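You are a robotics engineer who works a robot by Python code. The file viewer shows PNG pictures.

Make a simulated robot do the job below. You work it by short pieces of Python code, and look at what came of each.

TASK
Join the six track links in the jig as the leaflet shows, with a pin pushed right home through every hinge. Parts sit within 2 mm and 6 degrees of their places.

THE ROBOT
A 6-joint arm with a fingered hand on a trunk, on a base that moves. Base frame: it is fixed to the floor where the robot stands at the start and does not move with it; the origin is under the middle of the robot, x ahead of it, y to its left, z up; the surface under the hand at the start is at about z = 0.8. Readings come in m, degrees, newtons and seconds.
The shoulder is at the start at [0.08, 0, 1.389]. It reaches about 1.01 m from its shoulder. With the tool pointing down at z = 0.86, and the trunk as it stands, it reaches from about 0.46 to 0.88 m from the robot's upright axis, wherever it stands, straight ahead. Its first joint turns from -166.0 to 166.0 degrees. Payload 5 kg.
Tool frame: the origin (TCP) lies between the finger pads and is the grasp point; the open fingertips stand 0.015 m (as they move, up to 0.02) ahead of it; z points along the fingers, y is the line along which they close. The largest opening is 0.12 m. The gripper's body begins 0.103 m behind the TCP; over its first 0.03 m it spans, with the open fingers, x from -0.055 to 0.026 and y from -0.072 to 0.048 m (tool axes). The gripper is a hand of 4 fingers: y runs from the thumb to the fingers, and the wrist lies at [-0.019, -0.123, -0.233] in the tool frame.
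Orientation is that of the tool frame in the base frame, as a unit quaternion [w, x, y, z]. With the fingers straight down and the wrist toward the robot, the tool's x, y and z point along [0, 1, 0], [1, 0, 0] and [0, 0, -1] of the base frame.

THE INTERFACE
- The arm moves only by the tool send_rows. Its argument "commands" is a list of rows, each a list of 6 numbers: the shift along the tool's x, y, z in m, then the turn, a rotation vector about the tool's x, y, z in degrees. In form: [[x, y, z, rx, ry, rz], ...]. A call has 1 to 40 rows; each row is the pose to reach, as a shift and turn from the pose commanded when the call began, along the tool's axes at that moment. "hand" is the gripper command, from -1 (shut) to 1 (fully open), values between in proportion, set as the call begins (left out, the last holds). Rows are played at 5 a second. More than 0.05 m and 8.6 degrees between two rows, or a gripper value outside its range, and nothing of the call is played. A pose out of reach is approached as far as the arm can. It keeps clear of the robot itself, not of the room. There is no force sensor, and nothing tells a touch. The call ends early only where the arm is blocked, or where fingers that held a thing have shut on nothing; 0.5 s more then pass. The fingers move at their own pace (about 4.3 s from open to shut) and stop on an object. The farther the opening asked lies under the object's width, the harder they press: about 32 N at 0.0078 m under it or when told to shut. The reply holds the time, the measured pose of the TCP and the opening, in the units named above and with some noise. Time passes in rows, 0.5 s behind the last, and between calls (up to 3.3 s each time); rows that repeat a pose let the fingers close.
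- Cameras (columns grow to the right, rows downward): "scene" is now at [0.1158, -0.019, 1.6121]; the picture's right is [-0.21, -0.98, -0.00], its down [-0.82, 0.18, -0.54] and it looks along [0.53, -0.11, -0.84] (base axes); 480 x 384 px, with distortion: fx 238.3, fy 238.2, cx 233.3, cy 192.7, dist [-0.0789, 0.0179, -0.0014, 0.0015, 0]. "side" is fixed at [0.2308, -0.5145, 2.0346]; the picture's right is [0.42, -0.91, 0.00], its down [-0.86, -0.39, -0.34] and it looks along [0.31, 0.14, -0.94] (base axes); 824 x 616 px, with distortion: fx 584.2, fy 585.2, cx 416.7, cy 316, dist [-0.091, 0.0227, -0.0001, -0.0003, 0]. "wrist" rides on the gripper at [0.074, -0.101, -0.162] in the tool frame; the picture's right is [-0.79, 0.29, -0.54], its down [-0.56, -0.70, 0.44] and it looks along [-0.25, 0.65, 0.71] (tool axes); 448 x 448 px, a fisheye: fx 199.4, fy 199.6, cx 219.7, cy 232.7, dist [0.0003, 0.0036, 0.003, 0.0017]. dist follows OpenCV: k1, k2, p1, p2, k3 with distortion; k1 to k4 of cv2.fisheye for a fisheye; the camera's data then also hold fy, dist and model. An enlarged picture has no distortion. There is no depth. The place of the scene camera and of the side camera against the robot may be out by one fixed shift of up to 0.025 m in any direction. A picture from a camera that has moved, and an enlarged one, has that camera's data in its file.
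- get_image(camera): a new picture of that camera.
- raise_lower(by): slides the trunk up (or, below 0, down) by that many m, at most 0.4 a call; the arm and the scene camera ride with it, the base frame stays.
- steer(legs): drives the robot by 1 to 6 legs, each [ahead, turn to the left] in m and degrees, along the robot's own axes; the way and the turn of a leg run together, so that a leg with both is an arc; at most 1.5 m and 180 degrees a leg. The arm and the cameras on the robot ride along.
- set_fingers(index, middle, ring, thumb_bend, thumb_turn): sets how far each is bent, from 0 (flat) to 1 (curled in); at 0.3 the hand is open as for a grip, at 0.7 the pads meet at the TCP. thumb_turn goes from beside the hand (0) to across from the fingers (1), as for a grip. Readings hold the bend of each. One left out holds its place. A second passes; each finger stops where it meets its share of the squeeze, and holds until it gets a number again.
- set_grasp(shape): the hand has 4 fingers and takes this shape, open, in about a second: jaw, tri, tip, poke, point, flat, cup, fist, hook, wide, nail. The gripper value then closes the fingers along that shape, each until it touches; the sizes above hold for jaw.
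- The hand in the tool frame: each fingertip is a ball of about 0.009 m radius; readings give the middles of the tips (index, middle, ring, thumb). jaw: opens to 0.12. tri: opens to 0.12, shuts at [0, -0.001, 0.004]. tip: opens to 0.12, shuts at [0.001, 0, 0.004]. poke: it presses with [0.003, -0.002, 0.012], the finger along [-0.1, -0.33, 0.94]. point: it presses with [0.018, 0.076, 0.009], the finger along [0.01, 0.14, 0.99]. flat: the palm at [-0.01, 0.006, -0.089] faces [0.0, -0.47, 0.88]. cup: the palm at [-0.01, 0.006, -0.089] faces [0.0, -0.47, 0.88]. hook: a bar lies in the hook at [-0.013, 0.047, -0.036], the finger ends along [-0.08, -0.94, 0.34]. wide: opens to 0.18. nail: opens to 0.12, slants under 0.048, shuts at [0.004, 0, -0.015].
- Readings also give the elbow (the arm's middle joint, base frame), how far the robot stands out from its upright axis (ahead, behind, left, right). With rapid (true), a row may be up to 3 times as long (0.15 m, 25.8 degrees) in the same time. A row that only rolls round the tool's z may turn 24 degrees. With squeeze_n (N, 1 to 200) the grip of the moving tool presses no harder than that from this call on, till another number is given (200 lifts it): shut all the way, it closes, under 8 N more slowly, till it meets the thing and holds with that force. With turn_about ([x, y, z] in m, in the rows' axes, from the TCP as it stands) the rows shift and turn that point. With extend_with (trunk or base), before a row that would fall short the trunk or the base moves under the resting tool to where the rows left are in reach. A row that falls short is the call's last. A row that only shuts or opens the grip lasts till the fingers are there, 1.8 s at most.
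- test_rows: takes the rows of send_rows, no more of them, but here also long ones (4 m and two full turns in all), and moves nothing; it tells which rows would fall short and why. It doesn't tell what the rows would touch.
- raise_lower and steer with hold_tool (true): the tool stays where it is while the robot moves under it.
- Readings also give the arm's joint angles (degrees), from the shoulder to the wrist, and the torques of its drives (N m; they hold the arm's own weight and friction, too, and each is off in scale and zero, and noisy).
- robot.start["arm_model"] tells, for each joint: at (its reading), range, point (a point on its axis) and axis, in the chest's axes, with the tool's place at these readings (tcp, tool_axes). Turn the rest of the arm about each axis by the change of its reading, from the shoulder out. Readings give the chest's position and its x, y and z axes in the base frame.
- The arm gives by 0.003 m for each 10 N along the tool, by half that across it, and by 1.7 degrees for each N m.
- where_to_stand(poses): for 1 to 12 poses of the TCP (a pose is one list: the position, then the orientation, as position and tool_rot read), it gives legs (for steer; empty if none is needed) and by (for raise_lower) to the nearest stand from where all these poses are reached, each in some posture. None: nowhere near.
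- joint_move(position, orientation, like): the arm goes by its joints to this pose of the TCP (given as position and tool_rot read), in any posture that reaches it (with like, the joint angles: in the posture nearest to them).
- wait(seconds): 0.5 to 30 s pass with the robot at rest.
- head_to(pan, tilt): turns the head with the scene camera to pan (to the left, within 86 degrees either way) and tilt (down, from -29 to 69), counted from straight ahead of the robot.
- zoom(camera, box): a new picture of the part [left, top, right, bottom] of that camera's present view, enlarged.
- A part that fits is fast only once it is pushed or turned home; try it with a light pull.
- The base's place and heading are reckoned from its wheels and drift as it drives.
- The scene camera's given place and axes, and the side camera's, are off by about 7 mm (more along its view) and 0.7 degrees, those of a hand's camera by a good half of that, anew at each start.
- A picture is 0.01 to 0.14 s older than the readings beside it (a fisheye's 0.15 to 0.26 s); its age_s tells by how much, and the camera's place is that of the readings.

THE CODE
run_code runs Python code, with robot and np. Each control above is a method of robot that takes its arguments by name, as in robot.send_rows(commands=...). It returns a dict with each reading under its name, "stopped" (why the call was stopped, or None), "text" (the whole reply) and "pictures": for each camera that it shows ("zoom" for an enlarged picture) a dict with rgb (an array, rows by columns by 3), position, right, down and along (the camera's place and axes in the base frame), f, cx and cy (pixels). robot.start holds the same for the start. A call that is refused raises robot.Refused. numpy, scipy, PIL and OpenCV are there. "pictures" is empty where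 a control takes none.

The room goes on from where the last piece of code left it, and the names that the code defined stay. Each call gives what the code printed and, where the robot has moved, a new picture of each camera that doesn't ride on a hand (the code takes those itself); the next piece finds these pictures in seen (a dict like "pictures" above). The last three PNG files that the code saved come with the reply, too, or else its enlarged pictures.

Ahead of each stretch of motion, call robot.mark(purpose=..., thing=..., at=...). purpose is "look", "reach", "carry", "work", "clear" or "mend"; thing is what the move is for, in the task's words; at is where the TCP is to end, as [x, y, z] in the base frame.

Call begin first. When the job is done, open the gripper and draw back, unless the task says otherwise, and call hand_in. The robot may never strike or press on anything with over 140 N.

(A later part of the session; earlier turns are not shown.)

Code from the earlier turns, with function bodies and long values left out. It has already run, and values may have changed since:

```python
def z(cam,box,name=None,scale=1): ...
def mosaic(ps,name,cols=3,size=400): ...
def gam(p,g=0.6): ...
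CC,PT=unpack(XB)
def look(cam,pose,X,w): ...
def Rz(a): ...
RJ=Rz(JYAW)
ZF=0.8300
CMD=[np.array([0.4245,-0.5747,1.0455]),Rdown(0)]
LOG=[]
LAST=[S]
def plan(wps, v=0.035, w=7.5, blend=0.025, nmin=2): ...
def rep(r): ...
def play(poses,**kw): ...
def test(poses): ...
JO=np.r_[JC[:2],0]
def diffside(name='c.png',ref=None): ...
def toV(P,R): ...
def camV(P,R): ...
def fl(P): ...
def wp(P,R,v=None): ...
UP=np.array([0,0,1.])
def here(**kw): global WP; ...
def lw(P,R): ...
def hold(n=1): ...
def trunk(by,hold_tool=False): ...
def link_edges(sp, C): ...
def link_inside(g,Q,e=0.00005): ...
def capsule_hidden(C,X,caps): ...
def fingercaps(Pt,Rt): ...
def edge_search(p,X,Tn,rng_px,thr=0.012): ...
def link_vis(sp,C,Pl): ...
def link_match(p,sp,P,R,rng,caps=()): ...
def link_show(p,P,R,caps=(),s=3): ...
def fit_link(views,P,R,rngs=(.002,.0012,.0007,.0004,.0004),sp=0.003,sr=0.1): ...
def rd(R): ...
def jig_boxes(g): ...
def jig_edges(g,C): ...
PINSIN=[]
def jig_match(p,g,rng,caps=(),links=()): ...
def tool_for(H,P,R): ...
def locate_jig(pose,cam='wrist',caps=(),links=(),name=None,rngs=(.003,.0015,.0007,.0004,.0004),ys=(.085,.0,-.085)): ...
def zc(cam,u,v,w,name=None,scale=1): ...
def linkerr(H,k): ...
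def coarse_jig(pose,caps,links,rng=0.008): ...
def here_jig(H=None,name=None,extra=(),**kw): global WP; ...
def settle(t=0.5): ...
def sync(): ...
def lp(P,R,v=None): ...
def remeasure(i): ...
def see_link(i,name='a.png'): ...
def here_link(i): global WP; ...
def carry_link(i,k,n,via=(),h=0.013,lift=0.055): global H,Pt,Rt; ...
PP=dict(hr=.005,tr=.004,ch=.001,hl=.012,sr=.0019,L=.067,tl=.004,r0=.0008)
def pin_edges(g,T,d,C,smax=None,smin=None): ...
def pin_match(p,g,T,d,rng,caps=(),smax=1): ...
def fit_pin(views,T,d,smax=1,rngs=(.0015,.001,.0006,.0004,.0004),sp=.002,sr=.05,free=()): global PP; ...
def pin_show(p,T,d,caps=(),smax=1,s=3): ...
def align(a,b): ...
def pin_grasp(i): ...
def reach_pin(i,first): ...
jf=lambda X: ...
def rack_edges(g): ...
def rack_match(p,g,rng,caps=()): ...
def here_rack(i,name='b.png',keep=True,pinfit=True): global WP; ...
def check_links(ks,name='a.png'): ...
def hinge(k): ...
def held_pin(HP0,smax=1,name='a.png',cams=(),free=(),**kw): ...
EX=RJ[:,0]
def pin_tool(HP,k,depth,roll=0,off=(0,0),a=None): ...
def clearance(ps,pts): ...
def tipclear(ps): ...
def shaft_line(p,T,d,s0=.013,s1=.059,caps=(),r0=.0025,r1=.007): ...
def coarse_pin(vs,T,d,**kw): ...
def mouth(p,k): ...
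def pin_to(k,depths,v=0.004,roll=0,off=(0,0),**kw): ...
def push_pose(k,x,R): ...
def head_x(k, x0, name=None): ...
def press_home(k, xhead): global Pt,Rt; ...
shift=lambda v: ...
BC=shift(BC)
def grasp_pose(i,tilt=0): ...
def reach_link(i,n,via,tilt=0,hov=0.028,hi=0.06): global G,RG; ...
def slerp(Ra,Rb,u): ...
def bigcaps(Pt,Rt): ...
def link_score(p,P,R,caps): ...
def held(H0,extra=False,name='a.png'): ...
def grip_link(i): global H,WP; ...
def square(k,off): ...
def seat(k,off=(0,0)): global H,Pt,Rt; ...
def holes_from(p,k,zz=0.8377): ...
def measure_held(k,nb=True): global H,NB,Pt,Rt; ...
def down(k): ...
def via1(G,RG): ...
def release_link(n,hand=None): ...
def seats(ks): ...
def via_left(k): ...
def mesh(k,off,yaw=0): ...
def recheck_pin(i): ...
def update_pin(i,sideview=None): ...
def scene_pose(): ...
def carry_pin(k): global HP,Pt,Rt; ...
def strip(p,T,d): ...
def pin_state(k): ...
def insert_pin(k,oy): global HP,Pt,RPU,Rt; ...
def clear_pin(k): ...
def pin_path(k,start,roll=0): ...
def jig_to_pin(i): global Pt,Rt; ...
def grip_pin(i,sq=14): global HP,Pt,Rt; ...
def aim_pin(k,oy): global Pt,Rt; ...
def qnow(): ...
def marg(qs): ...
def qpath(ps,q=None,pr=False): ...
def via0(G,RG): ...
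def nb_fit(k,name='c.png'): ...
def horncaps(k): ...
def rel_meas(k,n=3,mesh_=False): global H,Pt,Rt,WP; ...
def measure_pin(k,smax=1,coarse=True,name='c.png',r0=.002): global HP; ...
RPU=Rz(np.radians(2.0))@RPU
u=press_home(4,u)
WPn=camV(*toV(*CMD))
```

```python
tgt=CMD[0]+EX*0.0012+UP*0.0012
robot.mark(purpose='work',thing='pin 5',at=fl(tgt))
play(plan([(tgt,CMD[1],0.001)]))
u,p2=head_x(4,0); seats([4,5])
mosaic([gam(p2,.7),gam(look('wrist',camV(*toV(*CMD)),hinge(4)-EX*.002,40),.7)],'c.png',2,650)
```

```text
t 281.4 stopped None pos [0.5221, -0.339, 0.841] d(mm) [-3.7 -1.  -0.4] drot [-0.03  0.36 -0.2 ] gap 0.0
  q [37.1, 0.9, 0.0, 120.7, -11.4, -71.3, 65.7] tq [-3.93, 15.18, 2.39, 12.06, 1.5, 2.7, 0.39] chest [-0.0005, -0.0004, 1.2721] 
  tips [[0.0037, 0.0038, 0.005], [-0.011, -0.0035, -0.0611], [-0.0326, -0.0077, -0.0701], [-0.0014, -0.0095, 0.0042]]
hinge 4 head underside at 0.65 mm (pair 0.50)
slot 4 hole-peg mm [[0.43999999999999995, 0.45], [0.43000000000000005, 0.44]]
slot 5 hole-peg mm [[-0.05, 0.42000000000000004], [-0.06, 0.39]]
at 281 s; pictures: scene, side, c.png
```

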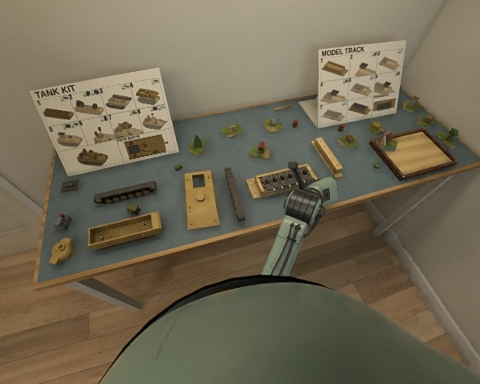

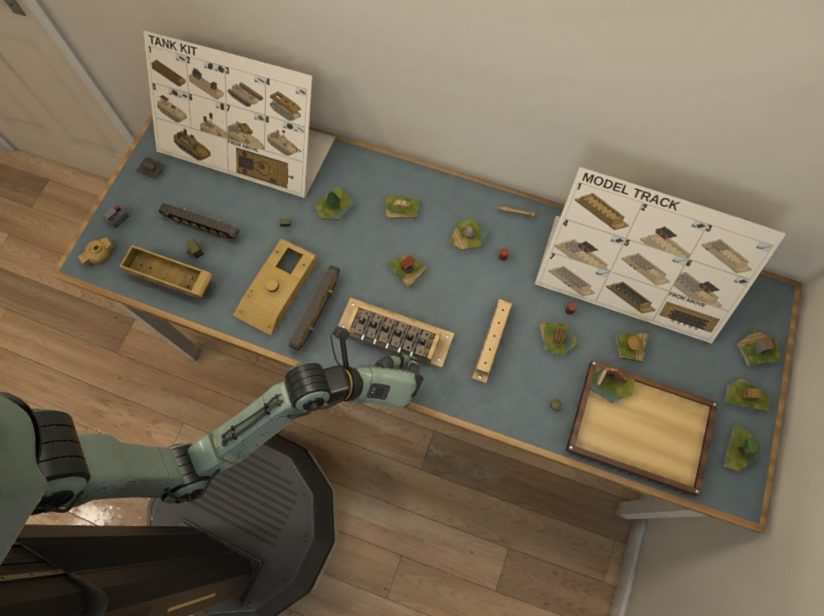

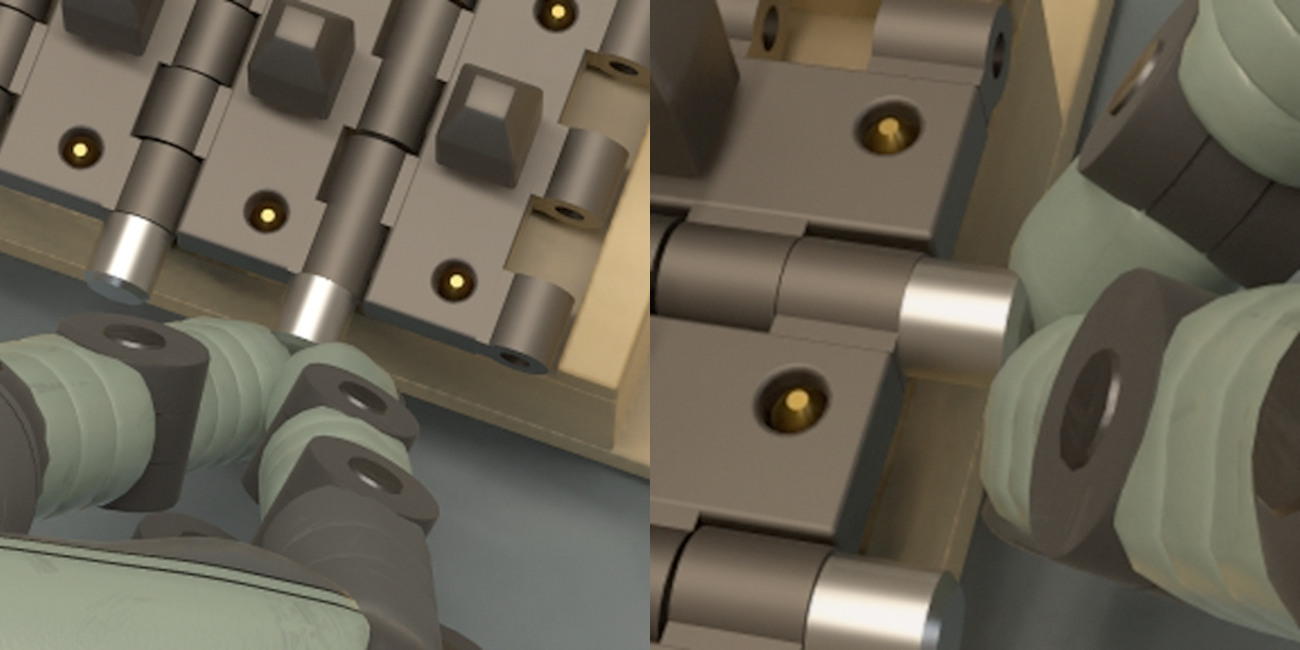

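```python
PINSIN.append(4)
c0=CMD[0].copy(); dy=RJ[:,1]*0.028
tgt=c0+dy+EX*0.0003+UP*0.0002
robot.mark(purpose='work',thing='pin 4',at=fl(tgt))
ps=plan([(c0-EX*0.013,CMD[1],0.007),(c0-EX*0.013+dy-UP*0.0012,CMD[1],0.014),(c0-EX*0.005+dy-UP*0.0012,CMD[1],0.004),(tgt,CMD[1],0.002)])
print(np.round([RJ.T@(p[0]-c0)*1000 for p in ps],1).tolist())
play(ps)
u,p2=head_x(3,0); head_x(4,0); seats([3,4,5])
mosaic([gam(p2,.7),gam(look('wrist',camV(*toV(*CMD)),hinge(3)-EX*.002,40),.7)],'c.png',2,650)
```

```text
[[-1.7, 0.0, -0.0], [-6.5, 0.0, -0.0], [-11.3, 3.9, -0.2], [-13.0, 14.0, -0.6], [-12.0, 24.0, -1.0], [-9.3, 27.9, -1.2], [-5.9, 28.0, -1.1], [-3.4, 28.0, -0.8], [-1.5, 28.0, -0.3], [-0.2, 28.0, 0.1], [0.3, 28.0, 0.2]]
t 284.1 stopped None pos [0.5189, -0.3107, 0.842] d(mm) [-5.  -0.7  0.4] drot [ 0.01  0.36 -0.31] gap 0.0
  q [33.4, -1.4, 0.0, 123.5, -14.3, -72.5, 68.8] tq [-3.84, 14.06, 2.46, 11.74, 1.54, 2.9, 0.38] chest [-0.0009, -0.0003, 1.2721] 
  tips [[0.0038, 0.0043, 0.0057], [-0.011, -0.0035, -0.0611], [-0.0334, -0.0058, -0.07], [-0.0014, -0.0096, 0.0033]]
hinge 3 head underside at 0.65 mm (pair 0.55)
hinge 4 head underside at 0.35 mm (pair 0.25)
slot 3 hole-peg mm [[0.44, 0.31999999999999995], [0.4, 0.47000000000000003]]
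slot 4 hole-peg mm [[0.39999999999999997, 0.42000000000000004], [0.37, 0.38]]
slot 5 hole-peg mm [[-0.05, 0.42000000000000004], [-0.08, 0.42000000000000004]]
at 284 s; pictures: scene, side, c.png
```

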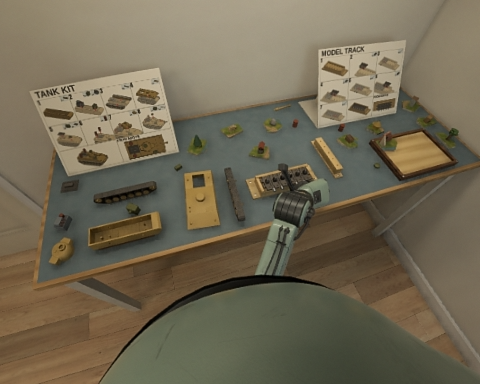

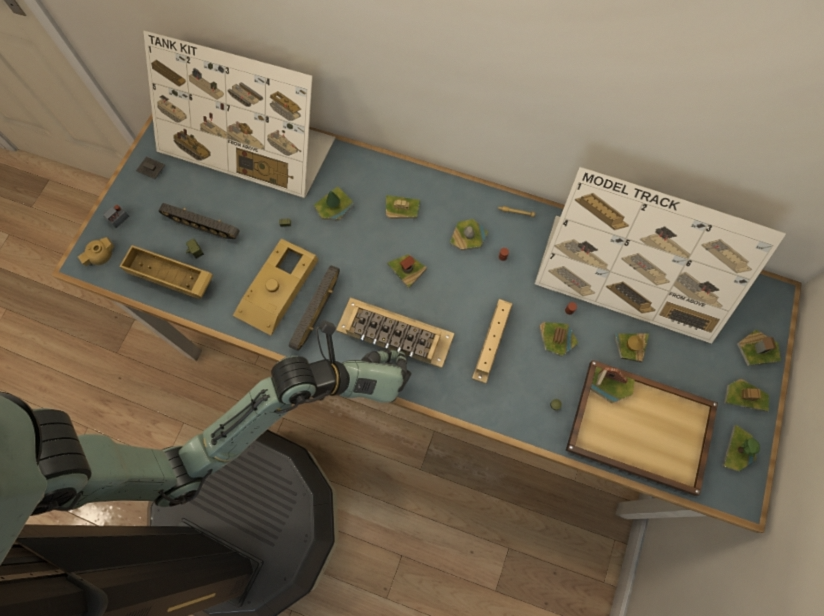

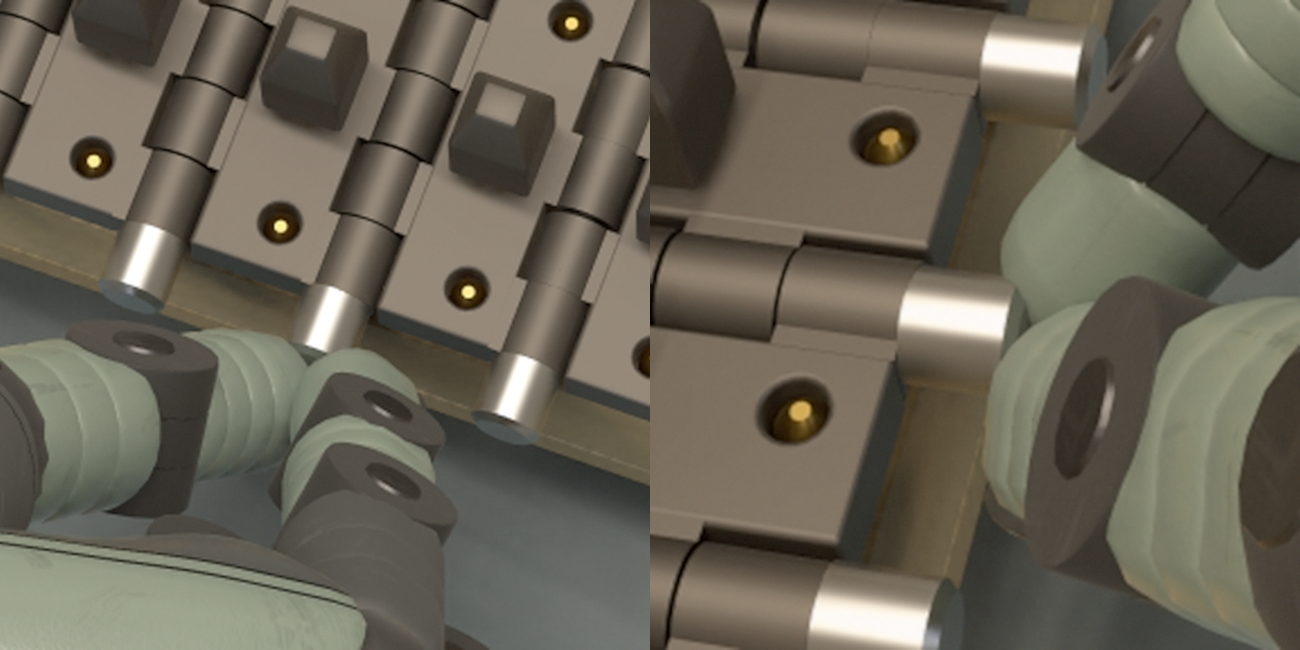

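```python
tgt=CMD[0]-EX*0.055+UP*0.075
ps=plan([(CMD[0]-EX*0.022,CMD[1],0.012),(tgt,CMD[1],0.016)]); m_=marg(qpath(ps)); print(m_); r=test(ps); assert 'every row' in r['text'] and m_.min()>=1
robot.mark(purpose='clear',thing='track',at=fl(tgt))
play(ps,hand=0.0); settle(1.0); rep(LAST[0])
seats(range(6))
for k in range(5): head_x(k,0)
mosaic([gam(look('side',CC['side'],JO+UP*ZF,110),.7),gam(look('wrist',camV(*toV(*CMD)),JO+UP*ZF,220),.7)],'a.png',2,850)
z('side',[530,160,790,350],'b.png')
diffside('c.png')
```

```text
[24. 23. 21. 19. 16. 14. 12. 10. 10.]
test 9 every row is in reach
fingertips at the last pose, as now bent (base frame): [[0.476, -0.32, 0.916], [0.422, -0.31, 0.957], [0.4, -0.307, 0.951], [0.471, -0.306, 0.914]]
t 286.3 stopped None pos [0.4691, -0.3143, 0.9164] d(mm) [ 0.1  0.1 -0.2] drot [ 0.04  0.11 -0.05] gap 0.059
  q [39.7, -0.4, 0.0, 137.1, -8.6, -85.7, 61.0] tq [-0.88, 11.5, 2.67, 10.25, -0.1, 1.91, 0.12] chest [0.0002, 0.0007, 1.2704] 
  tips [[0.0005, 0.0392, 0.0048], [-0.0115, -0.0041, -0.0551], [-0.0327, -0.0084, -0.0664], [-0.0003, -0.0401, 0.0043]]
t 287.3 stopped None pos [0.4692, -0.3143, 0.9162] d(mm) [ 0.2  0.1 -0.4] drot [ 0.04  0.11 -0.05] gap 0.059
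  q [39.7, -0.4, 0.0, 137.1, -8.6, -85.7, 61.1] tq [-1.0, 10.94, 2.5, 10.07, -0.19, 1.86, 0.22] chest [0.0002, 0.0007, 1.2704] 
  tips [[0.0005, 0.0392, 0.0048], [-0.0115, -0.0041, -0.0551], [-0.0327, -0.0084, -0.0664], [-0.0003, -0.0401, 0.0043]]
slot 0 hole-peg mm [[0.38, 0.09000000000000001], [0.35, 0.09]]
slot 1 hole-peg mm [[0.38, 0.43], [0.39, 0.41000000000000003]]
slot 2 hole-peg mm [[0.36, 0.41], [0.34, 0.43]]
slot 3 hole-peg mm [[0.36, 0.43000000000000005], [0.34, 0.43]]
slot 4 hole-peg mm [[0.38, 0.42000000000000004], [0.38, 0.38]]
slot 5 hole-peg mm [[-0.05, 0.41000000000000003], [-0.07, 0.43]]
hinge 0 head underside at 0.35 mm (pair 0.30)
hinge 1 head underside at 0.35 mm (pair 0.30)
hinge 2 head underside at 0.35 mm (pair 0.35)
hinge 3 head underside at 0.35 mm (pair 0.30)
hinge 4 head underside at 0.35 mm (pair 0.30)
at 287 s; pictures: scene, side, a.png, b.png, c.png
```

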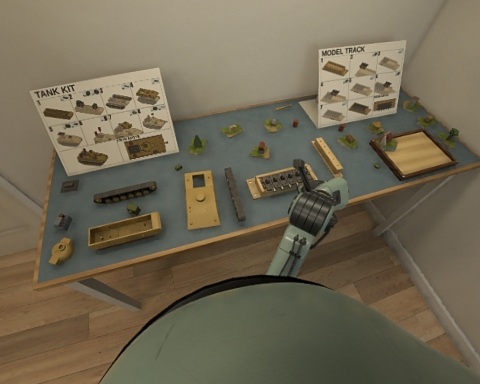

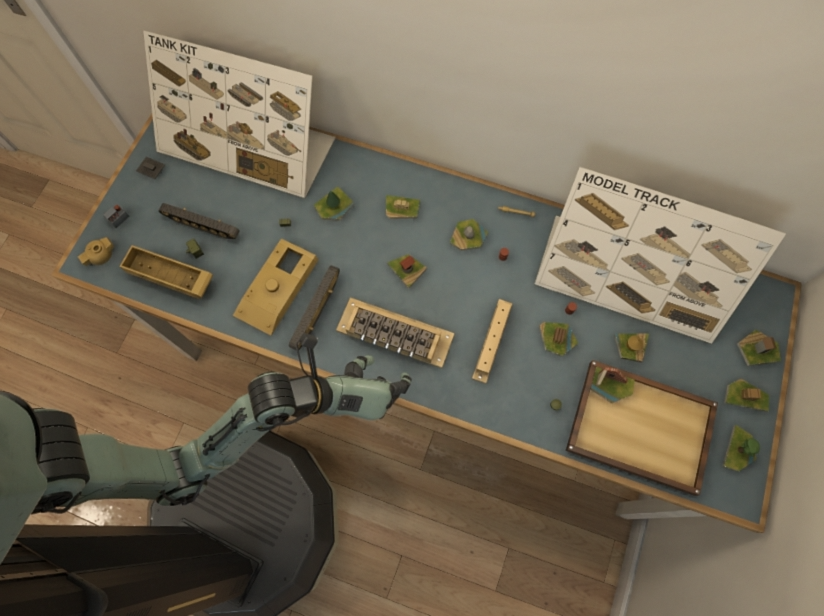

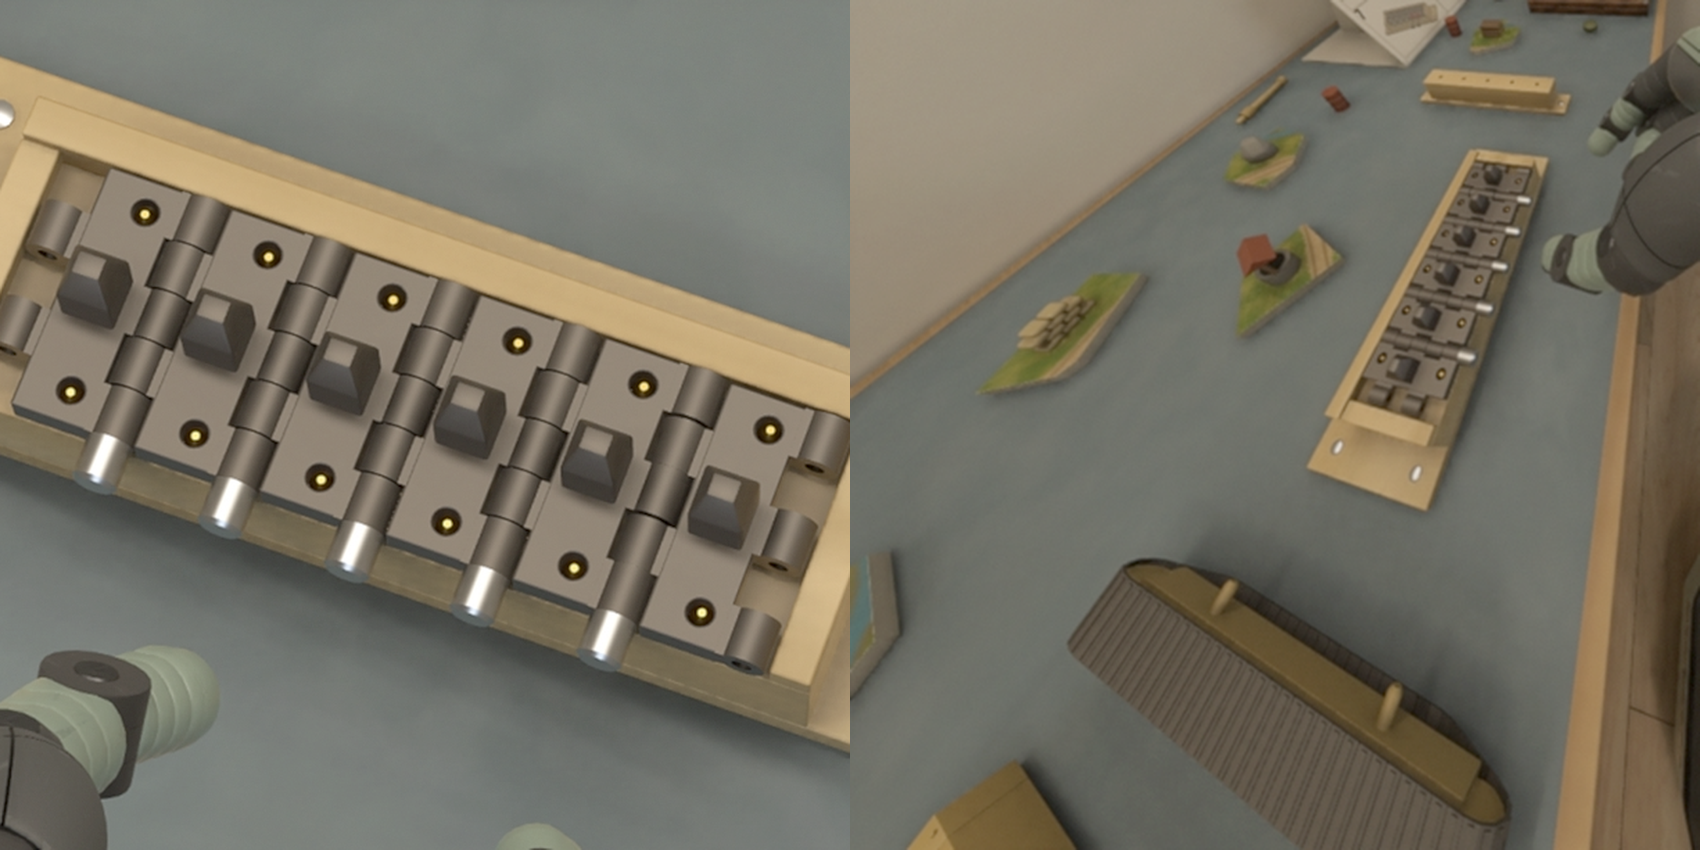

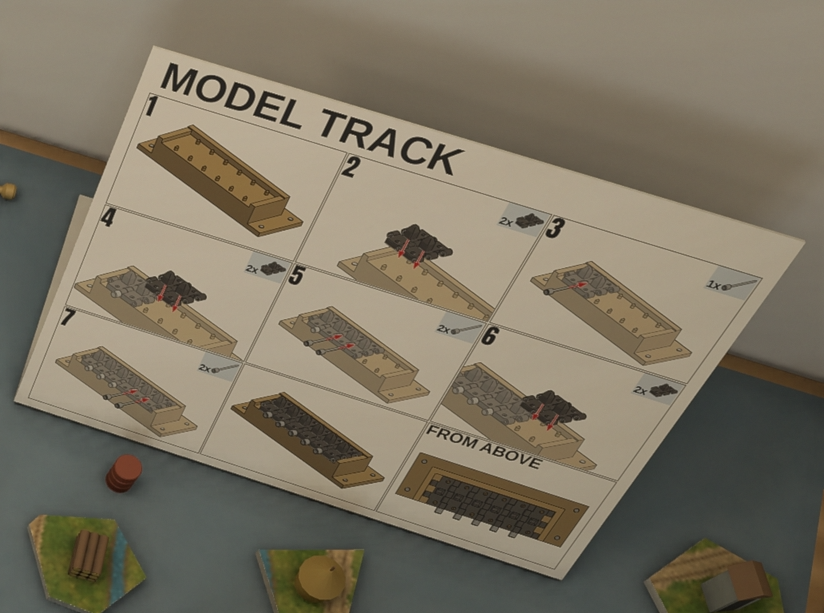

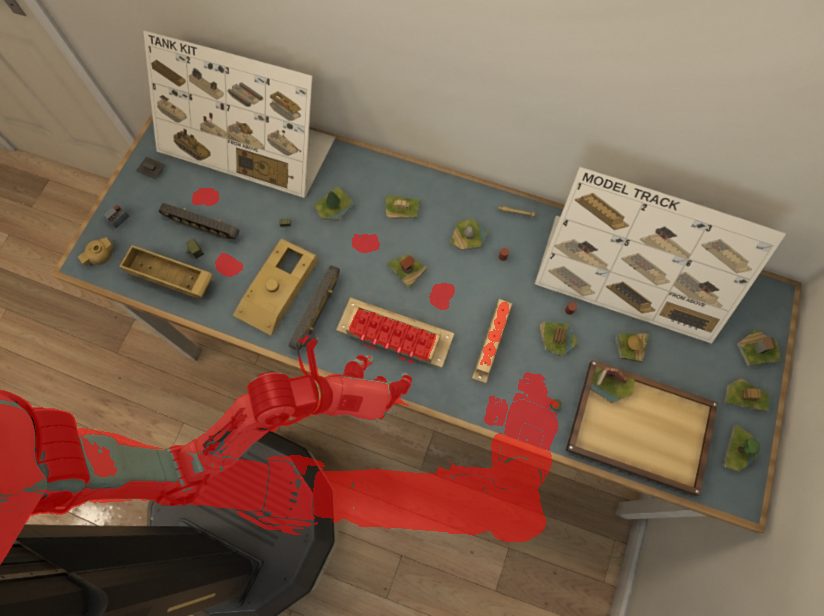

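Request:
hand_in()

```text
Handed in.
```

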